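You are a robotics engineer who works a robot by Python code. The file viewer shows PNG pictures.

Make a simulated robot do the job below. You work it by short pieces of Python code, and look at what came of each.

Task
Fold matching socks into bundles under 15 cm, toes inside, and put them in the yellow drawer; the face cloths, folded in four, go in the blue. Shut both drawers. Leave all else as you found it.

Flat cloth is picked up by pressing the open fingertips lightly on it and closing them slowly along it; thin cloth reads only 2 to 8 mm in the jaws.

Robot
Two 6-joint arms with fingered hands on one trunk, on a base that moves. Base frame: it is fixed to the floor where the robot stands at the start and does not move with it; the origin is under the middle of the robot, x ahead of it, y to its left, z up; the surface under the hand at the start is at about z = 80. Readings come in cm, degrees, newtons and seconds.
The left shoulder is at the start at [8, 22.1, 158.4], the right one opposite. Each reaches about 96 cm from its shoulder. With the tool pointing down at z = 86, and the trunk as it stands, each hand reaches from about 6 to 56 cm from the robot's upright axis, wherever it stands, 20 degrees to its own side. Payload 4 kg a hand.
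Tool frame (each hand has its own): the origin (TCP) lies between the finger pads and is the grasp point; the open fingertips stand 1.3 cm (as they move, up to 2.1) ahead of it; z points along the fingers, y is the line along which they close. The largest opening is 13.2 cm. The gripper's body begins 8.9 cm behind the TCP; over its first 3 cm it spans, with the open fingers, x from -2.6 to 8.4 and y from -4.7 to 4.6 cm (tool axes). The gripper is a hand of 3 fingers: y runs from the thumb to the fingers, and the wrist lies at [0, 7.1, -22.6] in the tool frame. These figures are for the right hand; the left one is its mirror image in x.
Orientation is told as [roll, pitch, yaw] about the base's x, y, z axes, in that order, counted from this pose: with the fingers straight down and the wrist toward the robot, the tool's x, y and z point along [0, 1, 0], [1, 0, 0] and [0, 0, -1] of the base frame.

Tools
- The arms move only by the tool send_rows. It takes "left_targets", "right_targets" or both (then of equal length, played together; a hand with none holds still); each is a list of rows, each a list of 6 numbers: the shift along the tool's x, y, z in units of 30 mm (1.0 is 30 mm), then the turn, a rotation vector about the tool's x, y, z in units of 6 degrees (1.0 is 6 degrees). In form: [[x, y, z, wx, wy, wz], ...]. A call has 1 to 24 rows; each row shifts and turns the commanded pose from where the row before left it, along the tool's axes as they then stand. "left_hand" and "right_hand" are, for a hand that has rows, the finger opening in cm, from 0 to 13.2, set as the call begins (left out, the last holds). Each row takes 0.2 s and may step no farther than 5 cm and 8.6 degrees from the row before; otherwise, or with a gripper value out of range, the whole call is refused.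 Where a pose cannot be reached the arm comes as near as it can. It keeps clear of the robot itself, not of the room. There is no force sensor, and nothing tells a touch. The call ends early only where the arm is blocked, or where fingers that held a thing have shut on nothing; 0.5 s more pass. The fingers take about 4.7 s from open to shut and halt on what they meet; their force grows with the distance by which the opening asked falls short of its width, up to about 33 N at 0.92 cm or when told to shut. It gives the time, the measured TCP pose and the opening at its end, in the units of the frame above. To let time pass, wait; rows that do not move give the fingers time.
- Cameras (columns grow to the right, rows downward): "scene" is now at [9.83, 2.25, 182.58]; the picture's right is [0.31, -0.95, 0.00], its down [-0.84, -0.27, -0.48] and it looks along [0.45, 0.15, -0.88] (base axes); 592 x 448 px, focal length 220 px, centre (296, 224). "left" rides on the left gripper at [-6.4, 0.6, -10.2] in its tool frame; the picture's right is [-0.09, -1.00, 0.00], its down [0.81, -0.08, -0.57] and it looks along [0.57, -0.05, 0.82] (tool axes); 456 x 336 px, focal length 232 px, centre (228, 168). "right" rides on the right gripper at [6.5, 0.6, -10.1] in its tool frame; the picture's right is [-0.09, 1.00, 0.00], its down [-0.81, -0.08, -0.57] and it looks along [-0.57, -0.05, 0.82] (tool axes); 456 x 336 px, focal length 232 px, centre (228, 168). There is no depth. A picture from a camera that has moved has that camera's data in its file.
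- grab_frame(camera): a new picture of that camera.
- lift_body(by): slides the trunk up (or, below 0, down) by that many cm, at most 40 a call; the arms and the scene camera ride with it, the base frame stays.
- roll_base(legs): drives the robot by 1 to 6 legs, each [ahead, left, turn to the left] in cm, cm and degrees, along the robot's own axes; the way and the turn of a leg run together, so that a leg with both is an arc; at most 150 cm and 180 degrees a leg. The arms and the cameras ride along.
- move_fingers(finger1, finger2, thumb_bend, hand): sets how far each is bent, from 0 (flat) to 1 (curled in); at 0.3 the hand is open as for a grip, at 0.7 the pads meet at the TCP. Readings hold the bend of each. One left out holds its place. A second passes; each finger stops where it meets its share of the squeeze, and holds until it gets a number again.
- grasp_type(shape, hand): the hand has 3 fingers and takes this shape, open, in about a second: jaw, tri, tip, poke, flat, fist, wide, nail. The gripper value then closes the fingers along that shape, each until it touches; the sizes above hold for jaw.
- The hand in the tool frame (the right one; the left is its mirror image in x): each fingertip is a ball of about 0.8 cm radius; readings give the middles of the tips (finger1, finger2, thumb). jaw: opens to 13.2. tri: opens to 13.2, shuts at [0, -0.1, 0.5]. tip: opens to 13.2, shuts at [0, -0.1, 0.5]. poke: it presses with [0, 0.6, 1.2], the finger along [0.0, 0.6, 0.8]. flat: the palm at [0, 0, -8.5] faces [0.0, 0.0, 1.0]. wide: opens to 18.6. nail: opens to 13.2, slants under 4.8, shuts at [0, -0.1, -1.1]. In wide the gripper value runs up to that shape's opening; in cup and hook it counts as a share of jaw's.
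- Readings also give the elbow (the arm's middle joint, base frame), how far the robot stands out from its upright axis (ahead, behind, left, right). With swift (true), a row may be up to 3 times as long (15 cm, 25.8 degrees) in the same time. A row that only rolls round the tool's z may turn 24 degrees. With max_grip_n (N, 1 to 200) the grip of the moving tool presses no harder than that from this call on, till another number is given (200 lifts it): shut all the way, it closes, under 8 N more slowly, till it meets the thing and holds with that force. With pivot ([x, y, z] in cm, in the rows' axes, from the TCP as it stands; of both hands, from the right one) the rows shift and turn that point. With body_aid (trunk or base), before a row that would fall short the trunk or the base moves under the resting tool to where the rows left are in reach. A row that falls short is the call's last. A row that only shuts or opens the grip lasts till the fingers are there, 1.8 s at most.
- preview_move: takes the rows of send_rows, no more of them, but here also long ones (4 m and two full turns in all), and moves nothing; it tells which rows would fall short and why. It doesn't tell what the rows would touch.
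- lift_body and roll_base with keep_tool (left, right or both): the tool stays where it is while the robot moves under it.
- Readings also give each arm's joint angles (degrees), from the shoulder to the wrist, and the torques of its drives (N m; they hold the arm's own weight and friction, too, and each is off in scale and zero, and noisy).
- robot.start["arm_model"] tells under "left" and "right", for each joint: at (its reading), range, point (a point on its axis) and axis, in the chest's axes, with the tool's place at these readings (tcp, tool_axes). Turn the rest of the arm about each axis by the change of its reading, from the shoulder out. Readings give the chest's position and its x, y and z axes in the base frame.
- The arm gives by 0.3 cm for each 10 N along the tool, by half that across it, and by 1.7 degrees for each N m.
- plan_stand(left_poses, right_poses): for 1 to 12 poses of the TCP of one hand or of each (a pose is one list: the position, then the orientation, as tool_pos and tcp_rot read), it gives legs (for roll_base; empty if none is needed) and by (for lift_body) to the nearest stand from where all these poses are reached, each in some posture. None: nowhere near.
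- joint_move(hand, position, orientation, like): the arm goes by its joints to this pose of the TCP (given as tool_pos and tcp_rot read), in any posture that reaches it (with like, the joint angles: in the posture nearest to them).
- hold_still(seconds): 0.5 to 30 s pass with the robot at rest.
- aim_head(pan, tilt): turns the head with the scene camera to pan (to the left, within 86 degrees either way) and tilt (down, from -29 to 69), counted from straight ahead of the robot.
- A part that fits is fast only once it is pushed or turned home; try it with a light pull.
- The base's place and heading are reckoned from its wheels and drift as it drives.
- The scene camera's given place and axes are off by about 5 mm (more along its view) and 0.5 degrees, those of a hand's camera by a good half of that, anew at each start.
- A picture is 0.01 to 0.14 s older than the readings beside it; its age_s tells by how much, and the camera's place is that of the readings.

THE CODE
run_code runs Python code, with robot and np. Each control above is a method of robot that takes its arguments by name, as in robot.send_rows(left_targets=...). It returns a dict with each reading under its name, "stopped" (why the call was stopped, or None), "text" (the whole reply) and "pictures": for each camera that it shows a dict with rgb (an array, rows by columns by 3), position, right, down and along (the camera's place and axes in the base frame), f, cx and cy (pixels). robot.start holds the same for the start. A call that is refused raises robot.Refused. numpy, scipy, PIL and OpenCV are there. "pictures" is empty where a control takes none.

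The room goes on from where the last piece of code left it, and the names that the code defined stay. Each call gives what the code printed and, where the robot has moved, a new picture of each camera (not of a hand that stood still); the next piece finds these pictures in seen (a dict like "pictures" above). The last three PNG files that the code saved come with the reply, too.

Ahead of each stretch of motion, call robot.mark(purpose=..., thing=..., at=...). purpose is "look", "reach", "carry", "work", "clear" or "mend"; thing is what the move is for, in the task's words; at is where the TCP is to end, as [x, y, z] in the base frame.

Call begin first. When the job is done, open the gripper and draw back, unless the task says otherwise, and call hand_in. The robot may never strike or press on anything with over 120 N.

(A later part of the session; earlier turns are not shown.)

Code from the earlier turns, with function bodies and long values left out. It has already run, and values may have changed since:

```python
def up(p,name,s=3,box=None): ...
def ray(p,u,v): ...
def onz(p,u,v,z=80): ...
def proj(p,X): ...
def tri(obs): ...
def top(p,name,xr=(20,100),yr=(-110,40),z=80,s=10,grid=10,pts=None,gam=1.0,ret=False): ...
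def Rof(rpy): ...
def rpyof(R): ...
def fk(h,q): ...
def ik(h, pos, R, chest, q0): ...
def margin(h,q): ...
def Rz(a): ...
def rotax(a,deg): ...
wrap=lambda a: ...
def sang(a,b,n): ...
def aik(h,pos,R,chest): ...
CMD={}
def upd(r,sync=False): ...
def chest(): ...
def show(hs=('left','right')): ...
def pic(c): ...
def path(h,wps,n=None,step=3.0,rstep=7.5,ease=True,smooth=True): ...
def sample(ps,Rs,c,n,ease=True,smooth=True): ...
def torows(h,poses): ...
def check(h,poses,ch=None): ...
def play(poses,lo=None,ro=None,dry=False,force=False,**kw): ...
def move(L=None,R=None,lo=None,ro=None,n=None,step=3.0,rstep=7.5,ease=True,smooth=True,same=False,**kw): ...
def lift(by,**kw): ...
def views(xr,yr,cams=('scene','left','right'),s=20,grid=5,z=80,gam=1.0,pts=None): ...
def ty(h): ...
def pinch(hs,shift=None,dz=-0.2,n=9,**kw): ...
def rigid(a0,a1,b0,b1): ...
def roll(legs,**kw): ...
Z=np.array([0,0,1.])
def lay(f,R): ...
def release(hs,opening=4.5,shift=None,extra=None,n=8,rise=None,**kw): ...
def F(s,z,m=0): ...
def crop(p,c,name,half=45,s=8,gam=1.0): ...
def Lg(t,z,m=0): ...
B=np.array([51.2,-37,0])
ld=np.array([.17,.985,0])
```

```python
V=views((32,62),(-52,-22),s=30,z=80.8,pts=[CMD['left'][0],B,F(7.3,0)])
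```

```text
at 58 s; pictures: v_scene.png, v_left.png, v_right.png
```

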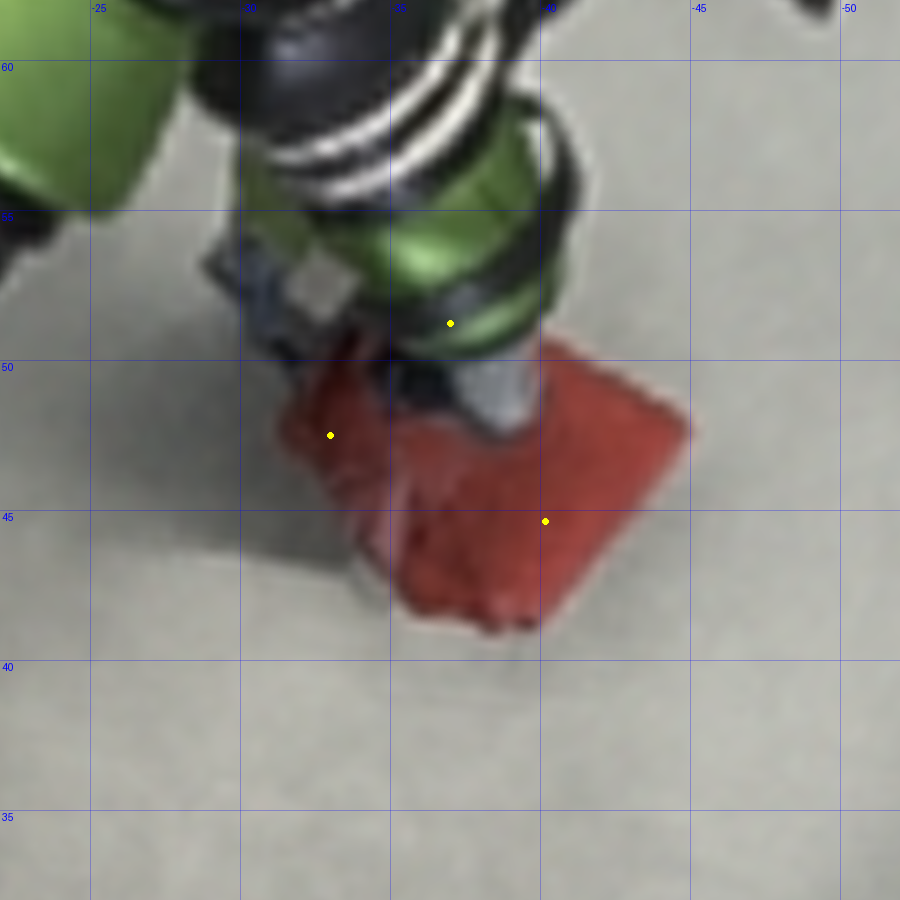

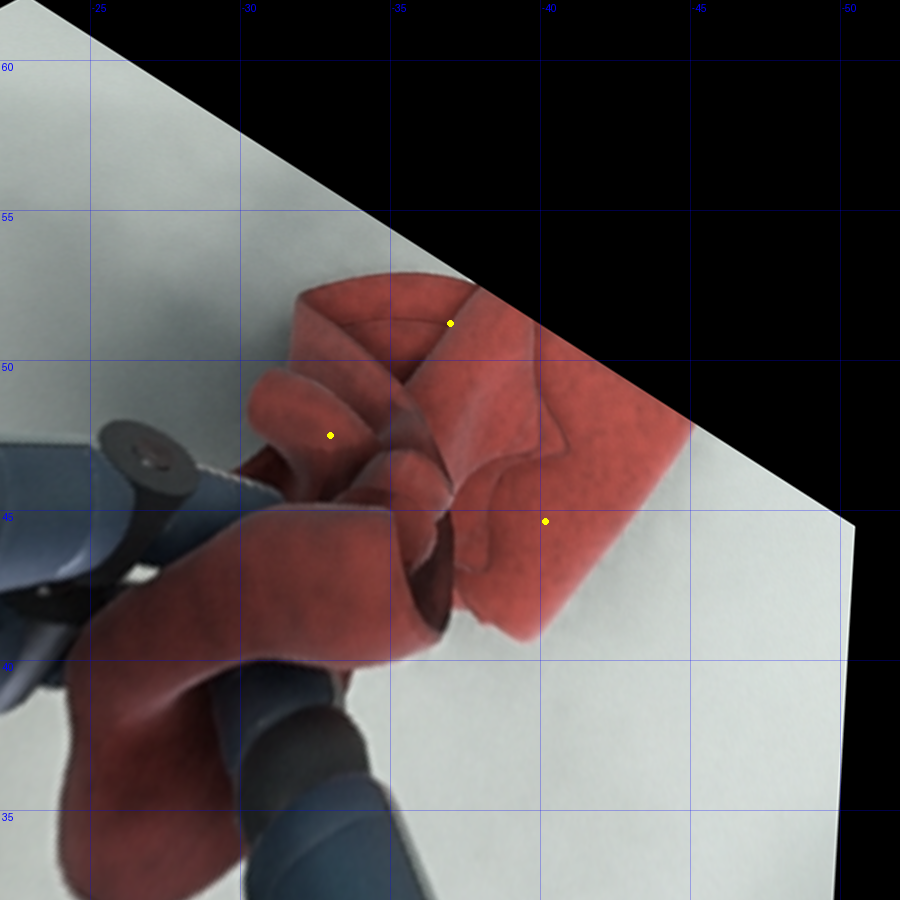

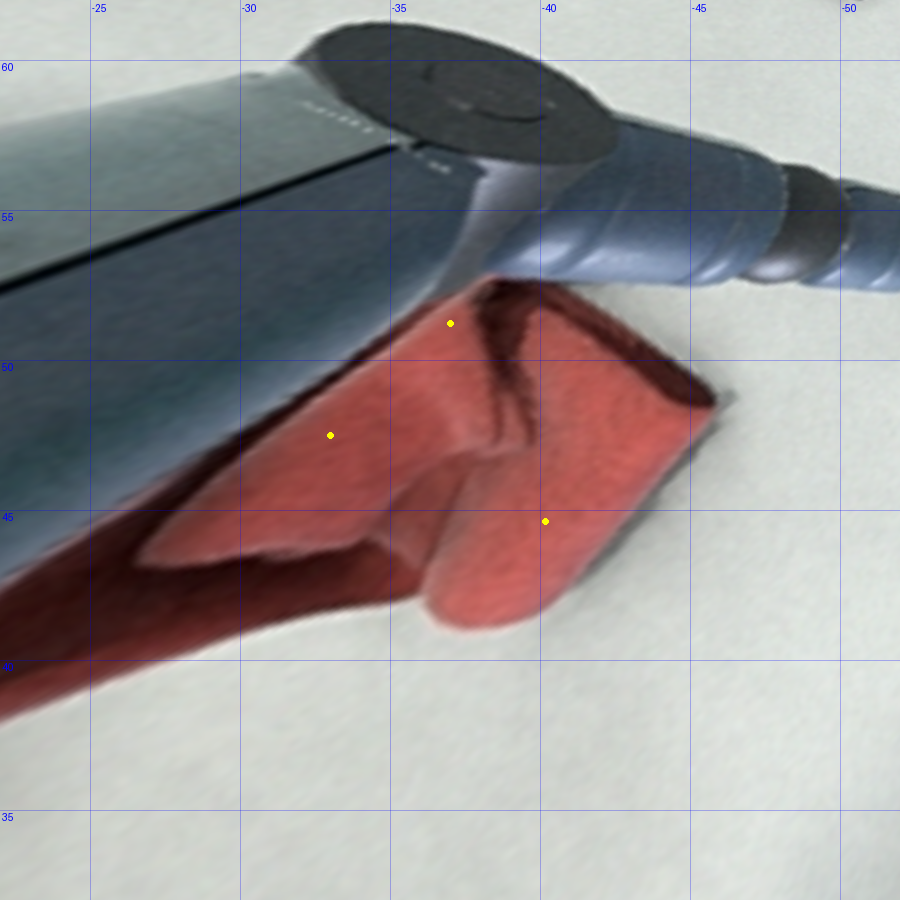

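```python
robot.mark(purpose="work", thing="legs of the red socks", at=[45.3,-41.3,84.4])
move(L=[((46.2,-37.2,90.0),[0,0,49]),((45.2,-40.6,87.3),[0,0,47]),((45.0,-41.6,84.6),[0,0,47])],step=1.5)
show(['left'])
V=views((32,62),(-52,-22),s=30,z=81.5,pts=[CMD['left'][0]])
```

```text
left: n=9 slack 18.9 margin 8 jump 3 elbowz 103 q6 [-107,-95] q7 [104,108] end [-45.   5.   0.  97.  40. -95. 104.]
left [45.04, -41.8, 84.54] [0.1, 0.1, 47.1] cmd [ 45.  -41.6  84.6] open 0.28 q [-45.5, 5.3, 0.0, 97.2, 39.7, -94.4, 104.2] tq [1.8, 12.79, 1.43, 7.5, 0.54, 0.22, -0.16] tips [[-1.25, 0.44, 0.53], [1.19, 0.47, 0.45], [-0.04, -0.97, 0.19]]
t 60.6 base [13.7, -25.25, -5.3] chest [13.77, -25.67, 140.44]
at 61 s; pictures: scene, left, v_scene.png, v_left.png, v_right.png
```

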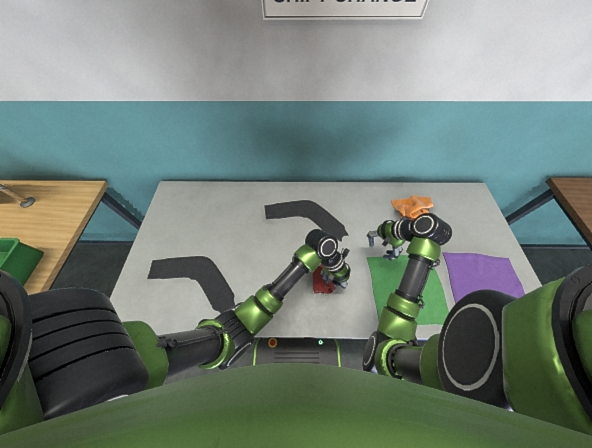

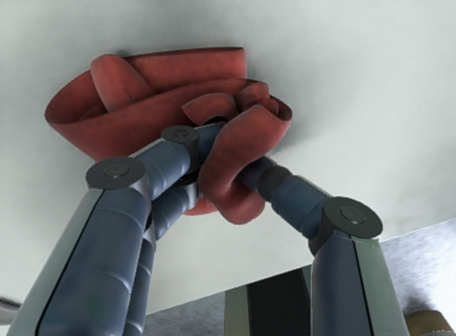

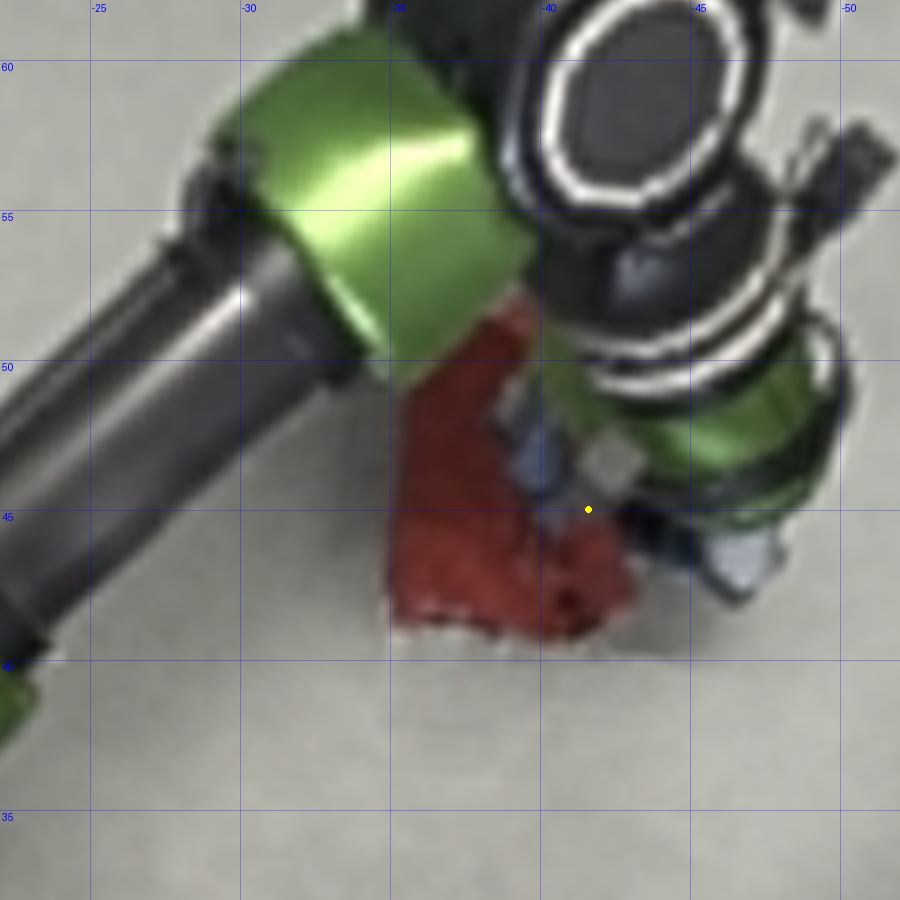

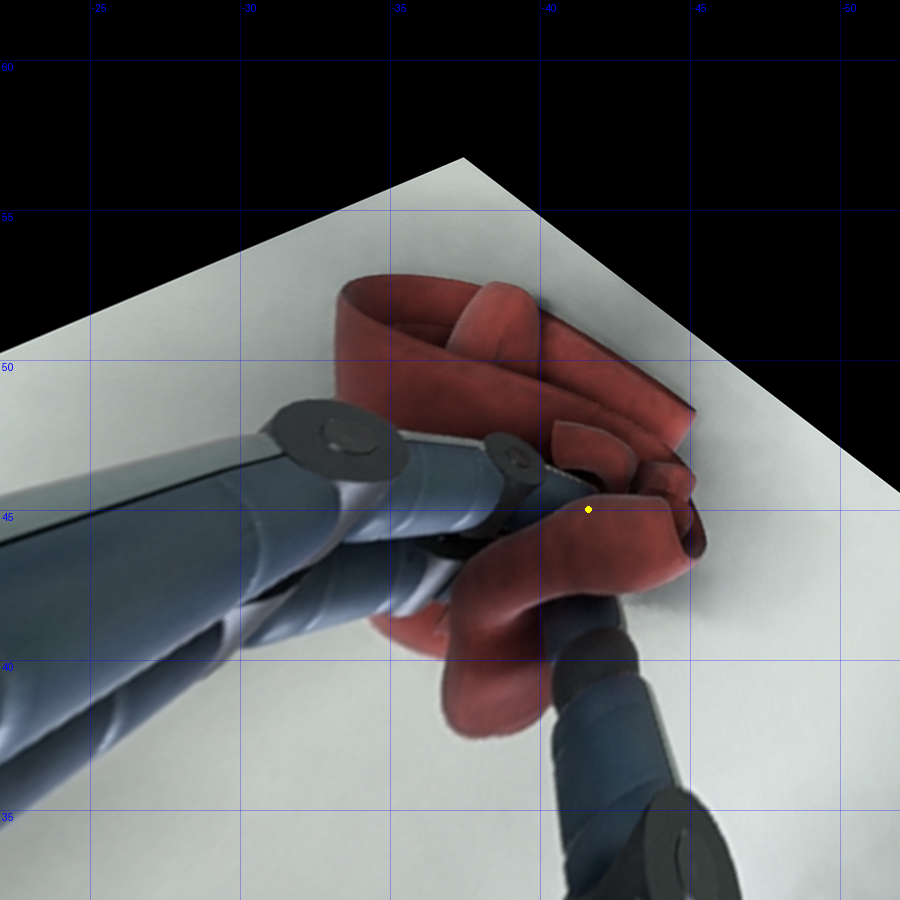

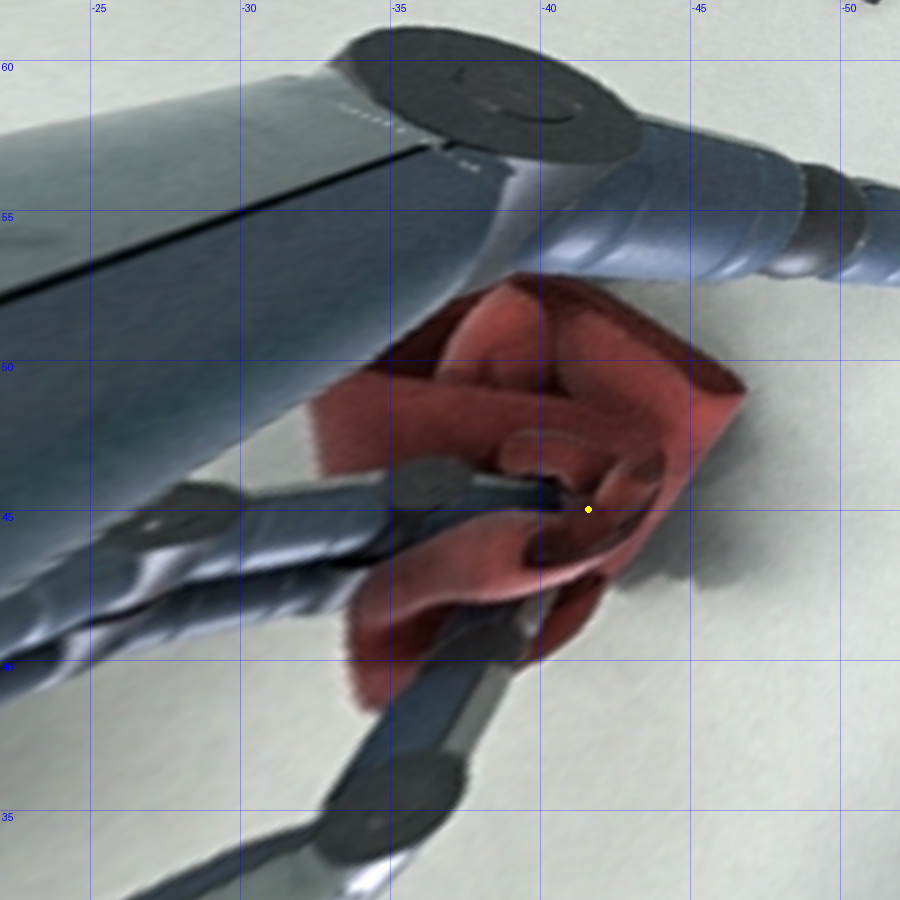

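```python
move(L=[((46.2,-42.6,85.3),[0,0,52]),((47.6,-42.6,85.2),[0,0,57]),((48.0,-41.6,84.3),[0,0,58])],n=6)
show(['left'])
V=views((32,62),(-52,-22),s=30,z=81.5,pts=[CMD['left'][0]])
```

```text
left: n=6 slack 18.2 margin 21 jump 2 elbowz 104 q6 [-94,-89] q7 [105,110] end [-42.   6.   0.  96.  38. -89. 109.]
left [48.01, -41.78, 84.29] [0.3, -0.2, 57.8] cmd [ 48.  -41.6  84.3] open 0.28 q [-42.9, 6.3, 0.0, 95.6, 38.0, -89.2, 110.1] tq [2.55, 13.0, 1.54, 7.09, 0.47, 0.36, -0.16] tips [[-1.25, 0.44, 0.53], [1.19, 0.47, 0.45], [-0.04, -0.97, 0.19]]
t 62.8 base [13.7, -25.25, -5.3] chest [13.77, -25.65, 140.44]
at 63 s; pictures: scene, left, v_scene.png, v_left.png, v_right.png
```

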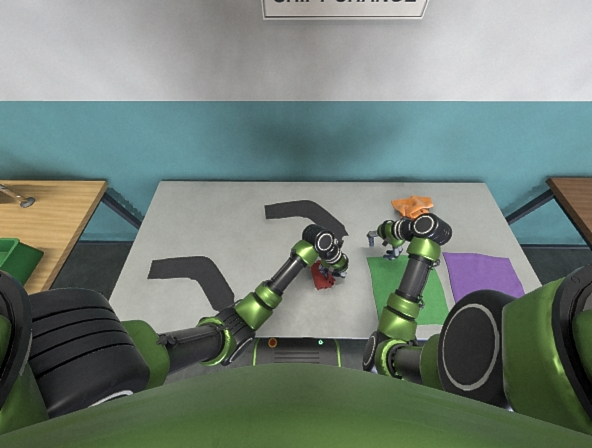

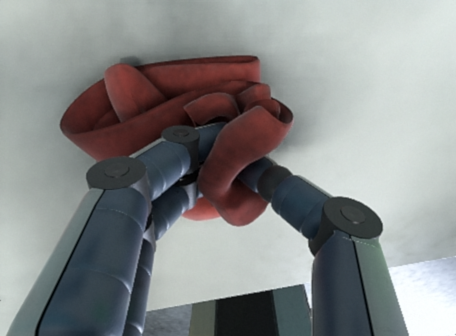

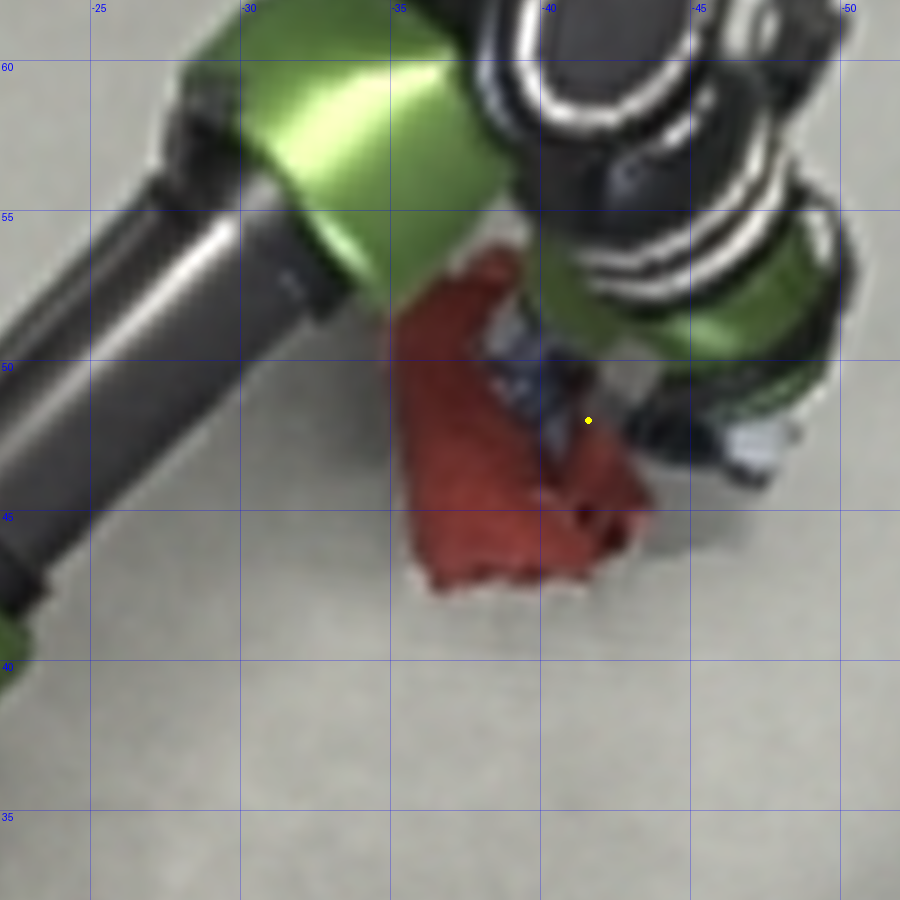

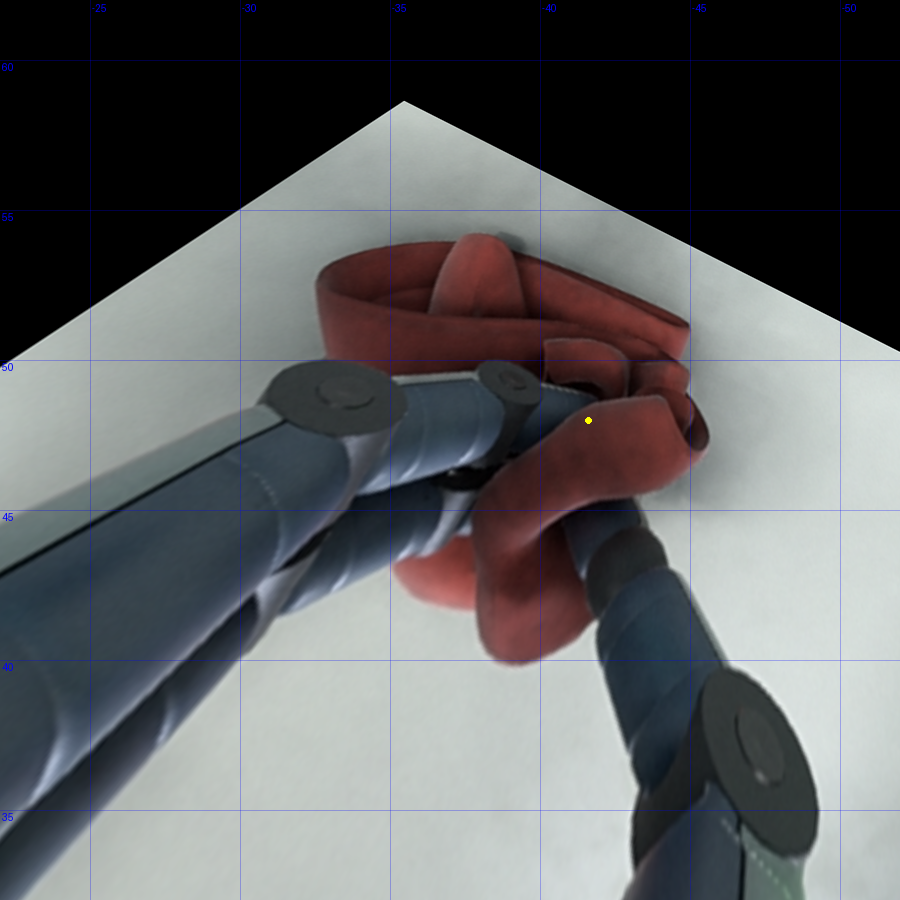

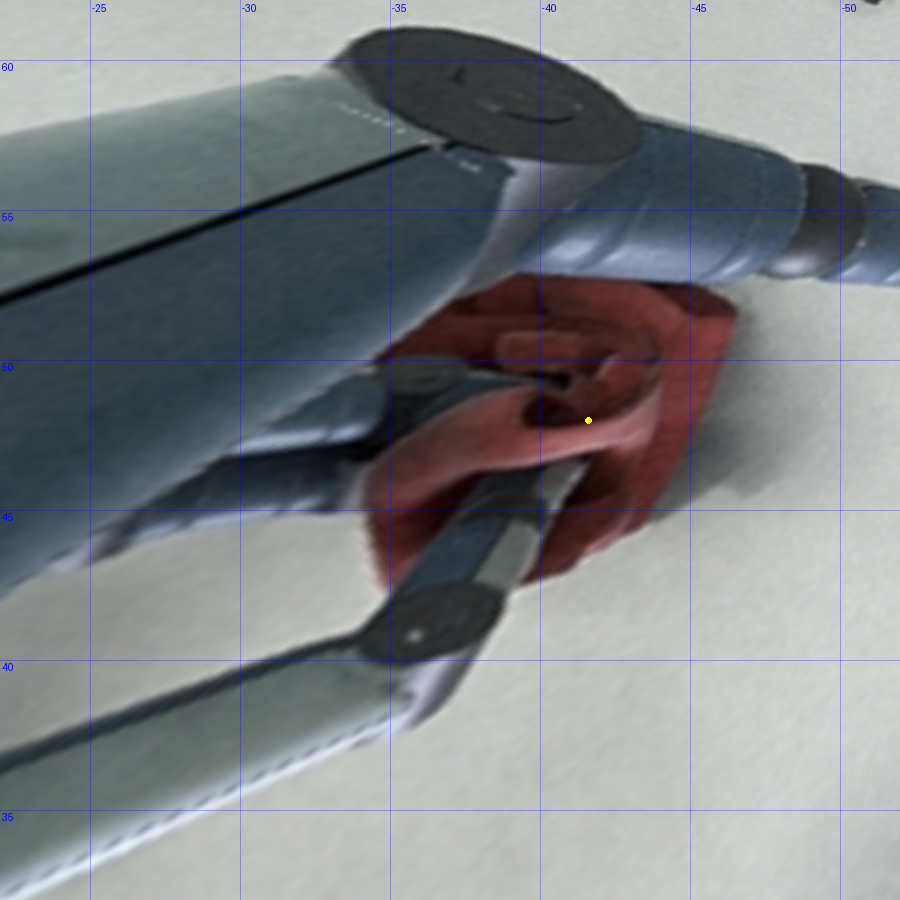

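```python
show()
up(pic('left'),'a.png',3,(20,20,340,260));crop(pic('scene'),(48,-39,82),'b.png',half=28,s=12);up(pic('right'),'c.png',4,(90,170,260,300))
```

```text
left [48.01, -41.78, 84.29] [0.3, -0.2, 57.8] cmd [ 48.  -41.6  84.3] open 0.28 q [-42.9, 6.3, 0.0, 95.6, 38.0, -89.2, 110.1] tq [2.55, 13.0, 1.54, 7.09, 0.47, 0.36, -0.16] tips [[-1.25, 0.44, 0.53], [1.19, 0.47, 0.45], [-0.04, -0.97, 0.19]]
right [53.02, -60.18, 90.87] [-0.2, 0.2, -135.3] cmd [ 53. -60.  91.] open 4.47 q [25.2, -5.2, 0.0, 119.7, 39.4, -99.8, 116.8] tq [0.44, 7.38, 0.32, 7.75, 0.3, 0.26, -0.14] tips [[1.23, 3.09, 0.48], [-1.23, 3.13, 0.46], [0.01, -3.16, 0.49]]
t 62.8 base [13.7, -25.25, -5.3] chest [13.77, -25.65, 140.44]
at 63 s; pictures: a.png, b.png, c.png
```

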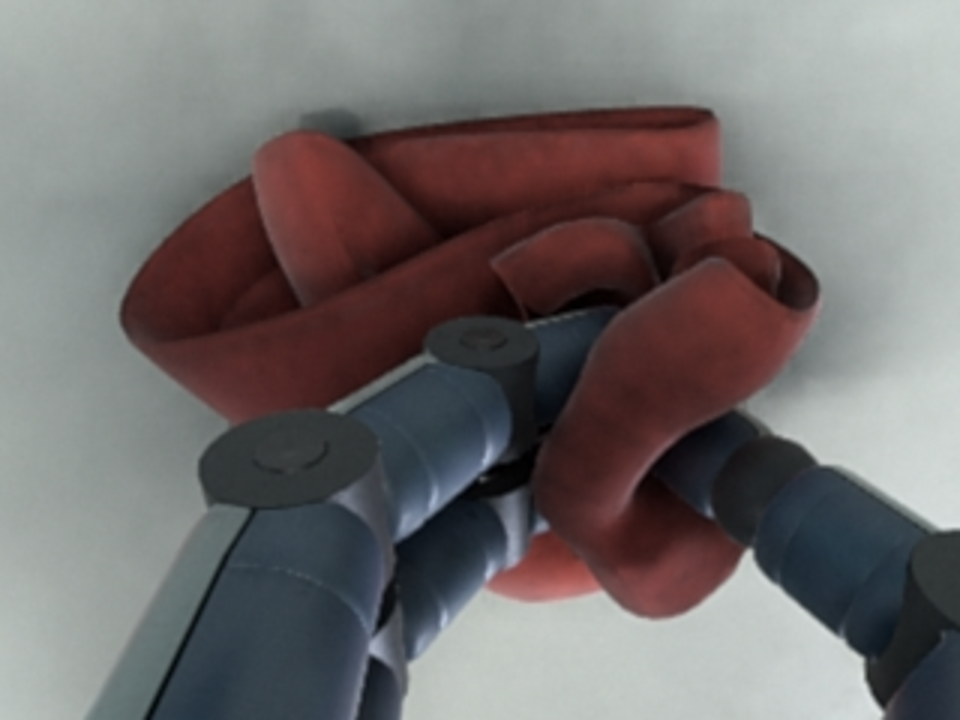

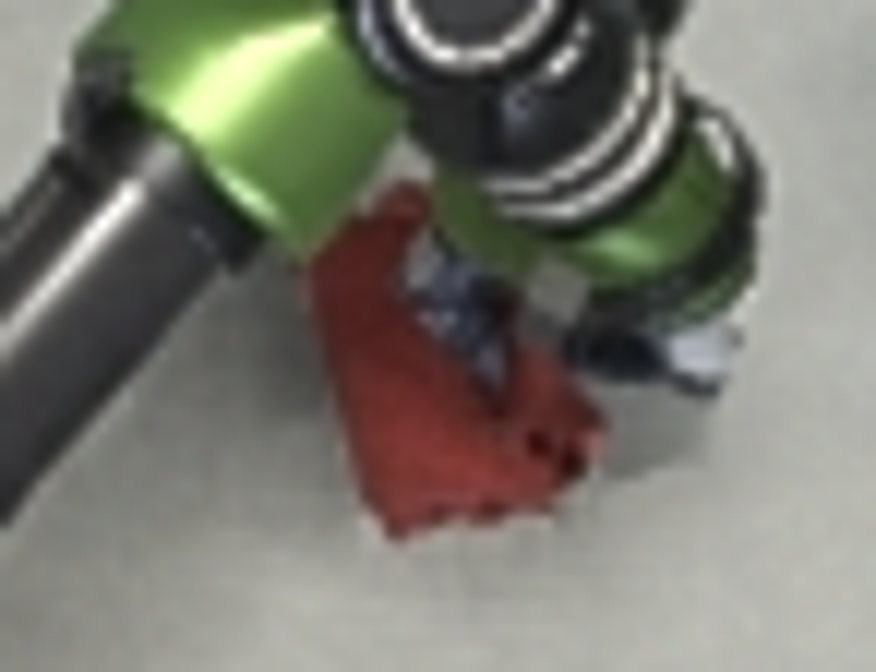

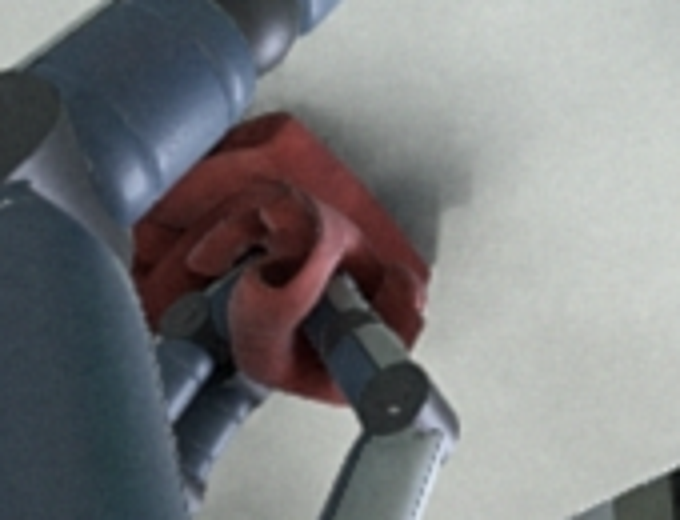

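```python
robot.mark(purpose="work", thing="cuffs of the red socks", at=[51.0,-38.6,85.3])
move(L=[((48.6,-41.3,86.3),[0,0,60]),((50.4,-39.6,86.8),[0,0,64]),((51.2,-38.6,85.4),[0,0,66])],n=7)
show(['left'])
V=views((35,62),(-52,-25),s=30,z=82,pts=[CMD['left'][0]],cams=('scene','left'))
up(pic('right'),'c.png',4,(90,170,260,300))
```

```text
left: n=7 slack 18.7 margin 24 jump 2 elbowz 103 q6 [-91,-89] q7 [111,114] end [-37.   5.   0.  99.  38. -89. 113.]
left [51.21, -38.76, 85.39] [0.2, -0.3, 66.1] cmd [ 51.2 -38.6  85.4] open 0.28 q [-37.3, 5.2, 0.0, 98.9, 37.2, -89.3, 113.4] tq [2.5, 12.61, 1.45, 7.21, 0.46, 0.39, -0.16] tips [[-1.25, 0.44, 0.53], [1.19, 0.47, 0.45], [-0.04, -0.97, 0.19]]
t 65.1 base [13.7, -25.25, -5.3] chest [13.79, -25.65, 140.44]
at 65 s; pictures: scene, left, v_scene.png, v_left.png, c.png
```

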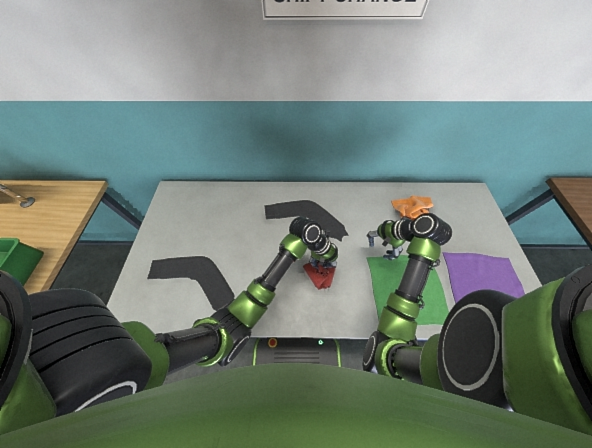

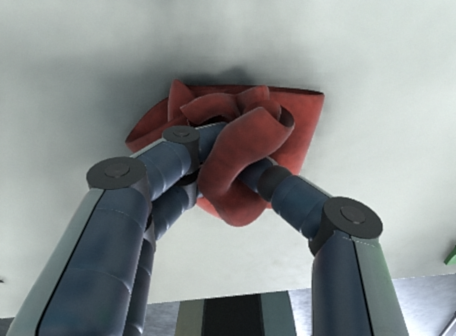

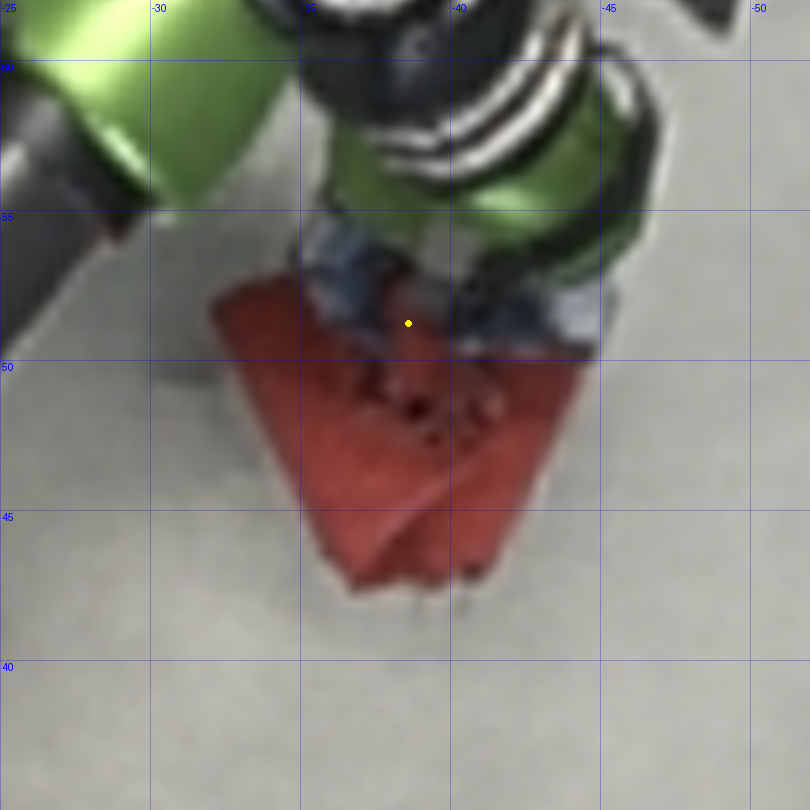

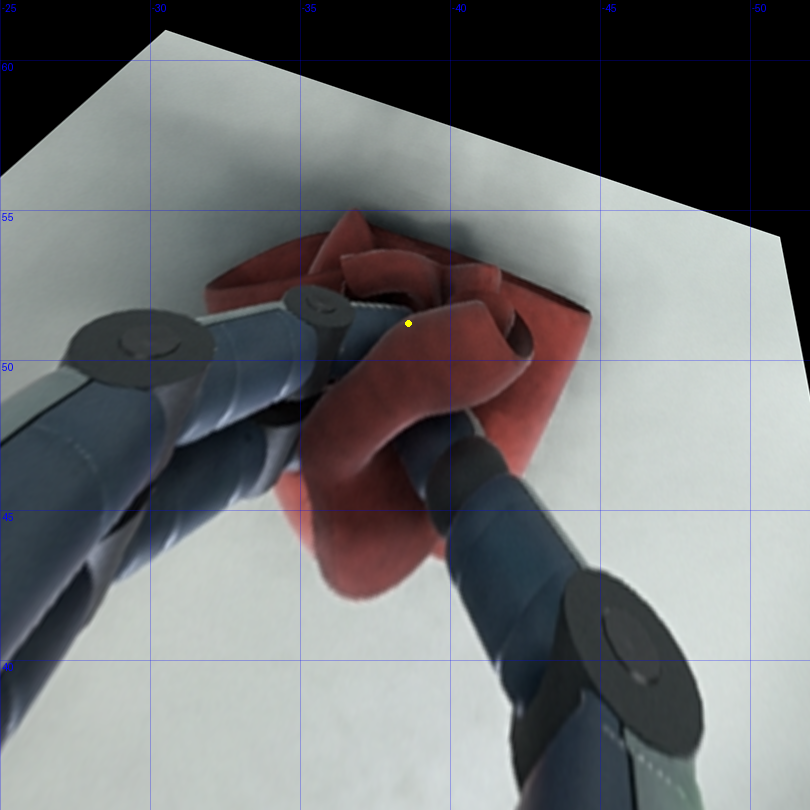

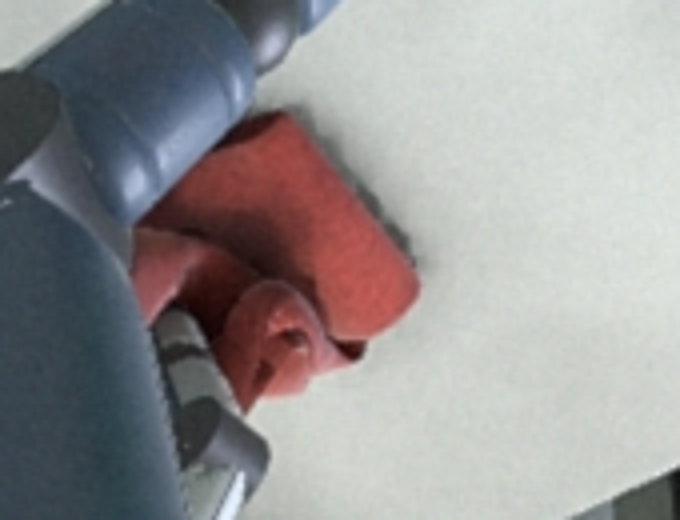

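```python
robot.mark(purpose="clear", thing="red sock bundle", at=[54,-38,92])
release(['left'],opening=4.5,shift={'left':0.6},extra={'left':[.4,0,0]},n=7,rise=[2.5,1.0,6.5])
show(['left'])
V=views((35,62),(-52,-25),s=30,z=82,pts=[CMD['left'][0]],cams=('scene','left'))
up(pic('right'),'c.png',4,(90,170,260,300))
```

```text
left: n=12 slack 19.3 margin 15 jump 3 elbowz 104 q6 [-100,-90] q7 [112,116] end [ -32.    9.    0.  104.   39. -100.  116.]
left [54.31, -37.19, 91.84] [0.2, -0.3, 66.1] cmd [ 54.34 -37.05  91.9 ] open 4.55 q [-32.9, 9.3, 0.0, 104.8, 38.9, -99.7, 116.3] tq [2.25, 15.12, 1.41, 7.56, 0.4, 0.22, -0.06] tips [[-1.17, 3.07, 0.5], [1.21, 3.04, 0.52], [0.0, -3.18, 0.39]]
t 68.1 base [13.7, -25.25, -5.3] chest [13.81, -25.66, 140.44]
at 68 s; pictures: scene, left, v_scene.png, v_left.png, c.png
```

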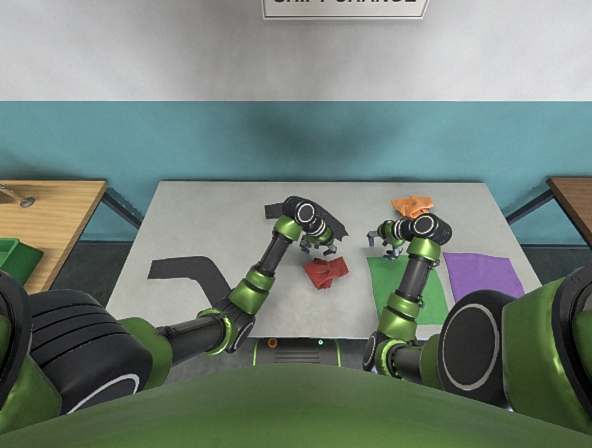

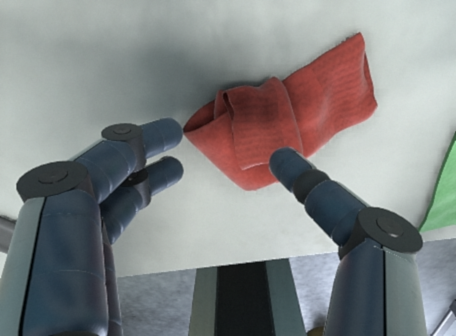

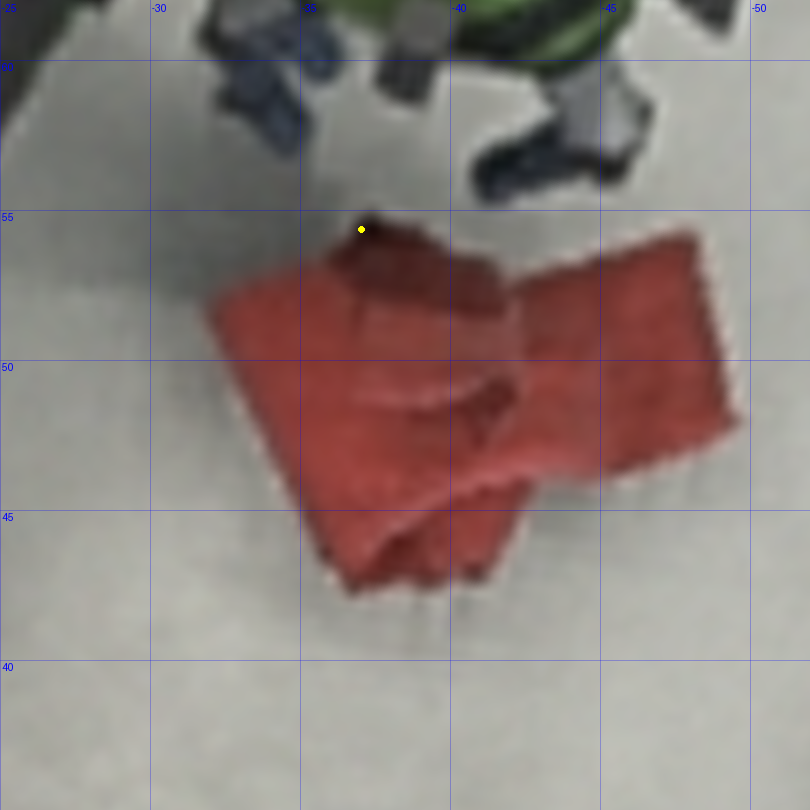

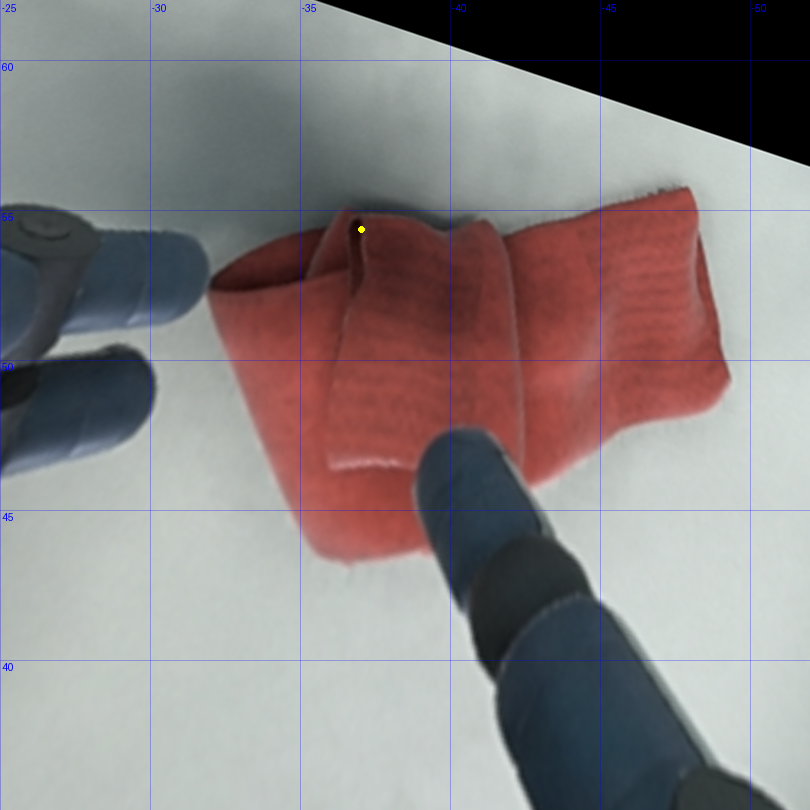

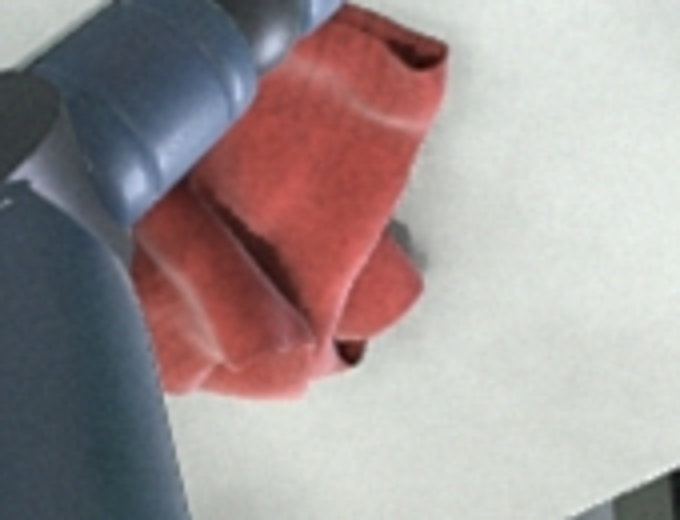

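```python
robot.mark(purpose="mend", thing="loose cuff of the red sock bundle", at=[51.7,-48.3,81.5])
move(L=[((66,-29,92),[0,0,80]),((80.4,-22.6,88),[0,0,93])],R=[((52.5,-55,89.5),[0,0,-103]),((51.7,-48.5,85.5),[0,0,-78])],ro=3.2,step=2.8)
show()
V=views((35,62),(-57,-27),s=30,z=80.6,pts=[CMD['right'][0]+ty('right')*2.4,CMD['right'][0]-ty('right')*2.4],cams=('scene','right'))
```

```text
left: n=12 slack 7.1 margin 15 jump 6 elbowz 104 q6 [-100,-86] q7 [105,115] end [ -6.  32.   0.  63.  39. -86. 105.]
  right: n=12 slack 24.7 margin -2 jump 3 elbowz 103 q6 [-117,-101] q7 [82,115] end [   6.   -5.    0.  110.   41. -117.   82.]
Traceback (most recent call last):
  File "code27", line 3, in <module>
    move(L=[((66,-29,92),[0,0,80]),((80.4,-22.6,88),[0,0,93])],R=[((52.5,-55,89.5),[0,0,-103]),((51.7,-48.5,85.5),[0,0,-78])],ro=3.2,step=2.8)
    ~~~~^^^^^^^^^^^^^^^^^^^^^^^^^^^^^^^^^^^^^^^^^^^^^^^^^^^^^^^^^^^^^^^^^^^^^^^^^^^^^^^^^^^^^^^^^^^^^^^^^^^^^^^^^^^^^^^^^^^^^^^^^^^^^^^^^^^^^^
  File "code8", line 55, in move
    return play({h:sample(*w,n,ease,smooth) for h,w in W.items()},lo,ro,**kw)
  File "code8", line 37, in play
    if not ok and not force: raise Exception('not feasible')
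                             ^^^^^^^^^^^^^^^^^^^^^^^^^^^^^^^
Exception: not feasible
at 68 s; pictures: none, as the robot has not moved
```

```python
for yaw in(-78,-84,-90):
    for p in((51.7,-48.5,85.5),(51.7,-48.3,81.5),(50.5,-42,88.5),(50.3,-39,87)):
        print(yaw,p,aik('right',p,Rof([0,0,yaw]),chest())[0][0].round(0))
```

```text
-78 (51.7, -48.5, 85.5) [   6.   -5.    0.  110.   41. -117.   82.]
-78 (51.7, -48.3, 81.5) [   6.   -6.    0.  104.   39. -111.   77.]
-78 (50.5, -42, 88.5) [  -5.   -7.    0.  117.   43. -113.   94.]
-78 (50.3, -39, 87) [ -10.   -8.    0.  115.   42. -108.   96.]
-84 (51.7, -48.5, 85.5) [   7.   -6.    0.  111.   42. -113.   86.]
-84 (51.7, -48.3, 81.5) [   6.   -7.    0.  105.   40. -108.   82.]
-84 (50.5, -42, 88.5) [  -4.   -8.    0.  118.   43. -110.   98.]
-84 (50.3, -39, 87) [ -10.   -9.    0.  116.   42. -104.  100.]
-90 (51.7, -48.5, 85.5) [   7.   -7.    0.  112.   42. -109.   91.]
-90 (51.7, -48.3, 81.5) [   7.   -8.    0.  106.   40. -104.   86.]
-90 (50.5, -42, 88.5) [  -4.   -9.    0.  119.   42. -106.  103.]
-90 (50.3, -39, 87) [ -10.  -10.    0.  117.   41. -101.  105.]
at 68 s; pictures: none, as the robot has not moved
```

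```python
robot.mark(purpose="mend", thing="loose cuff of the red sock bundle", at=[51.7,-48.3,81.5])
move(L=[((66,-29,92),[0,0,80]),((80.4,-22.6,88),[0,0,93])],R=[((52.5,-55,89.5),[0,0,-107]),((51.7,-48.5,85.5),[0,0,-85])],ro=3.2,step=2.8)
show()
V=views((35,62),(-57,-27),s=30,z=80.6,pts=[CMD['right'][0]+ty('right')*2.4,CMD['right'][0]-ty('right')*2.4],cams=('scene','right'))
```

```text
left: n=12 slack 7.1 margin 15 jump 6 elbowz 104 q6 [-100,-86] q7 [105,115] end [ -6.  32.   0.  63.  39. -86. 105.]
  right: n=12 slack 25.3 margin 2 jump 3 elbowz 103 q6 [-113,-101] q7 [87,115] end [   7.   -6.    0.  111.   42. -112.   87.]
left [80.39, -22.63, 88.0] [0.3, -0.3, 92.9] cmd [ 80.4 -22.6  88. ] open 4.55 q [-5.9, 31.7, 0.0, 65.0, 38.4, -86.2, 105.4] tq [1.97, 22.81, 1.45, 7.78, 0.44, 0.34, -0.18] tips [[-1.17, 3.07, 0.5], [1.21, 3.04, 0.52], [0.0, -3.18, 0.39]]
right [51.78, -48.62, 85.45] [-0.2, 0.0, -84.8] cmd [ 51.7 -48.5  85.5] open 3.0 q [7.1, -6.3, 0.0, 111.6, 41.7, -113.1, 86.5] tq [-0.03, 6.61, 0.37, 7.73, 0.36, 0.04, -0.2] tips [[1.16, 2.32, 0.62], [-1.19, 2.44, 0.54], [-0.04, -2.52, 0.38]]
t 71.1 base [13.7, -25.25, -5.3] chest [13.9, -25.59, 140.44]
at 71 s; pictures: scene, right, left, v_scene.png, v_right.png
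```

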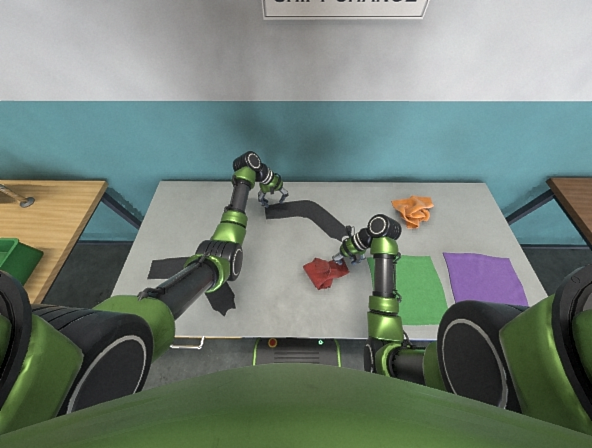

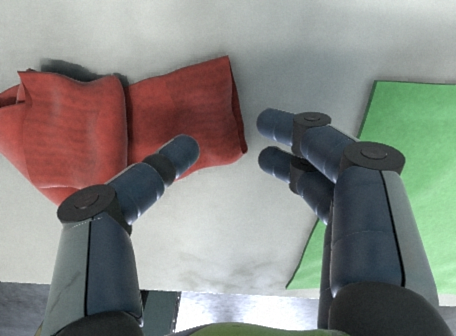

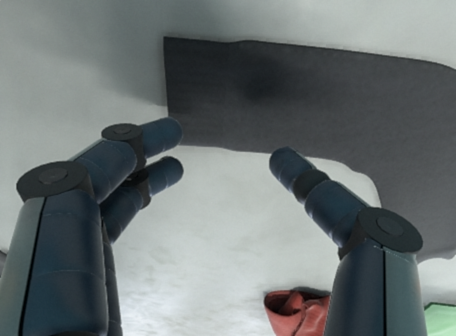

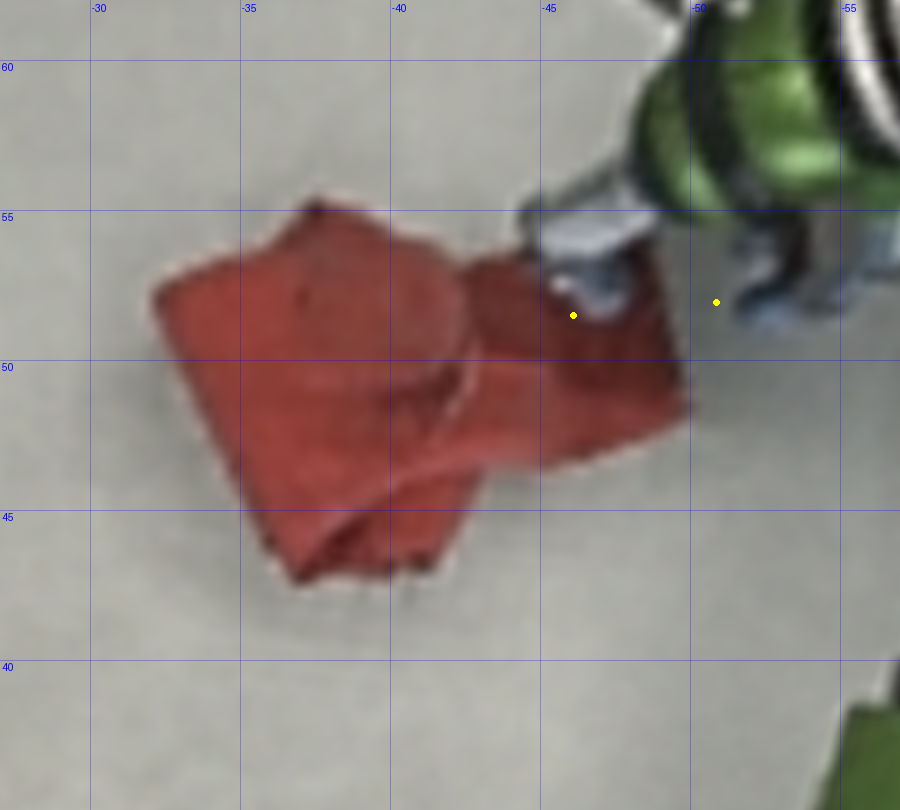

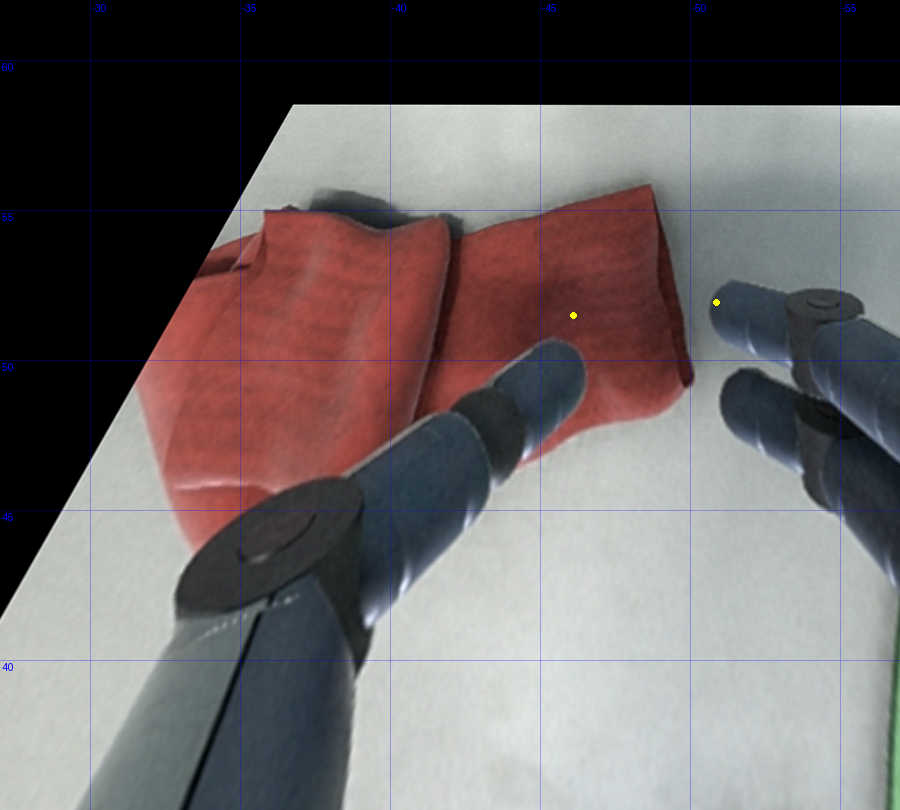

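```python
move(R=[((52.0,-48.3,81.5),[0,0,-84])],n=5)
pinch(['right'],shift={'right':-1.4},dz=-0.2,n=7)
show(['right'])
```

```text
right: n=5 slack 22.3 margin 3 jump 2 elbowz 103 q6 [-112,-108] q7 [82,86] end [   6.   -6.    0.  105.   40. -108.   82.]
  right: n=7 slack 22.2 margin 8 jump 0 elbowz 103 q6 [-107,-106] q7 [82,83] end [   4.   -7.    0.  105.   40. -106.   83.]
right [52.01, -47.03, 81.46] [0.1, 0.2, -83.8] cmd [ 51.85 -46.91  81.3 ] open 0.0 q [4.5, -7.0, 0.0, 105.5, 40.4, -106.8, 82.9] tq [0.3, 4.57, 0.29, 6.02, -0.33, 0.1, -0.18] tips [[1.17, 0.35, 0.55], [-1.22, 0.41, 0.6], [0.0, -0.79, 0.27]]
t 74.9 base [13.7, -25.25, -5.3] chest [13.87, -25.55, 140.43]
at 75 s; pictures: scene, right
```

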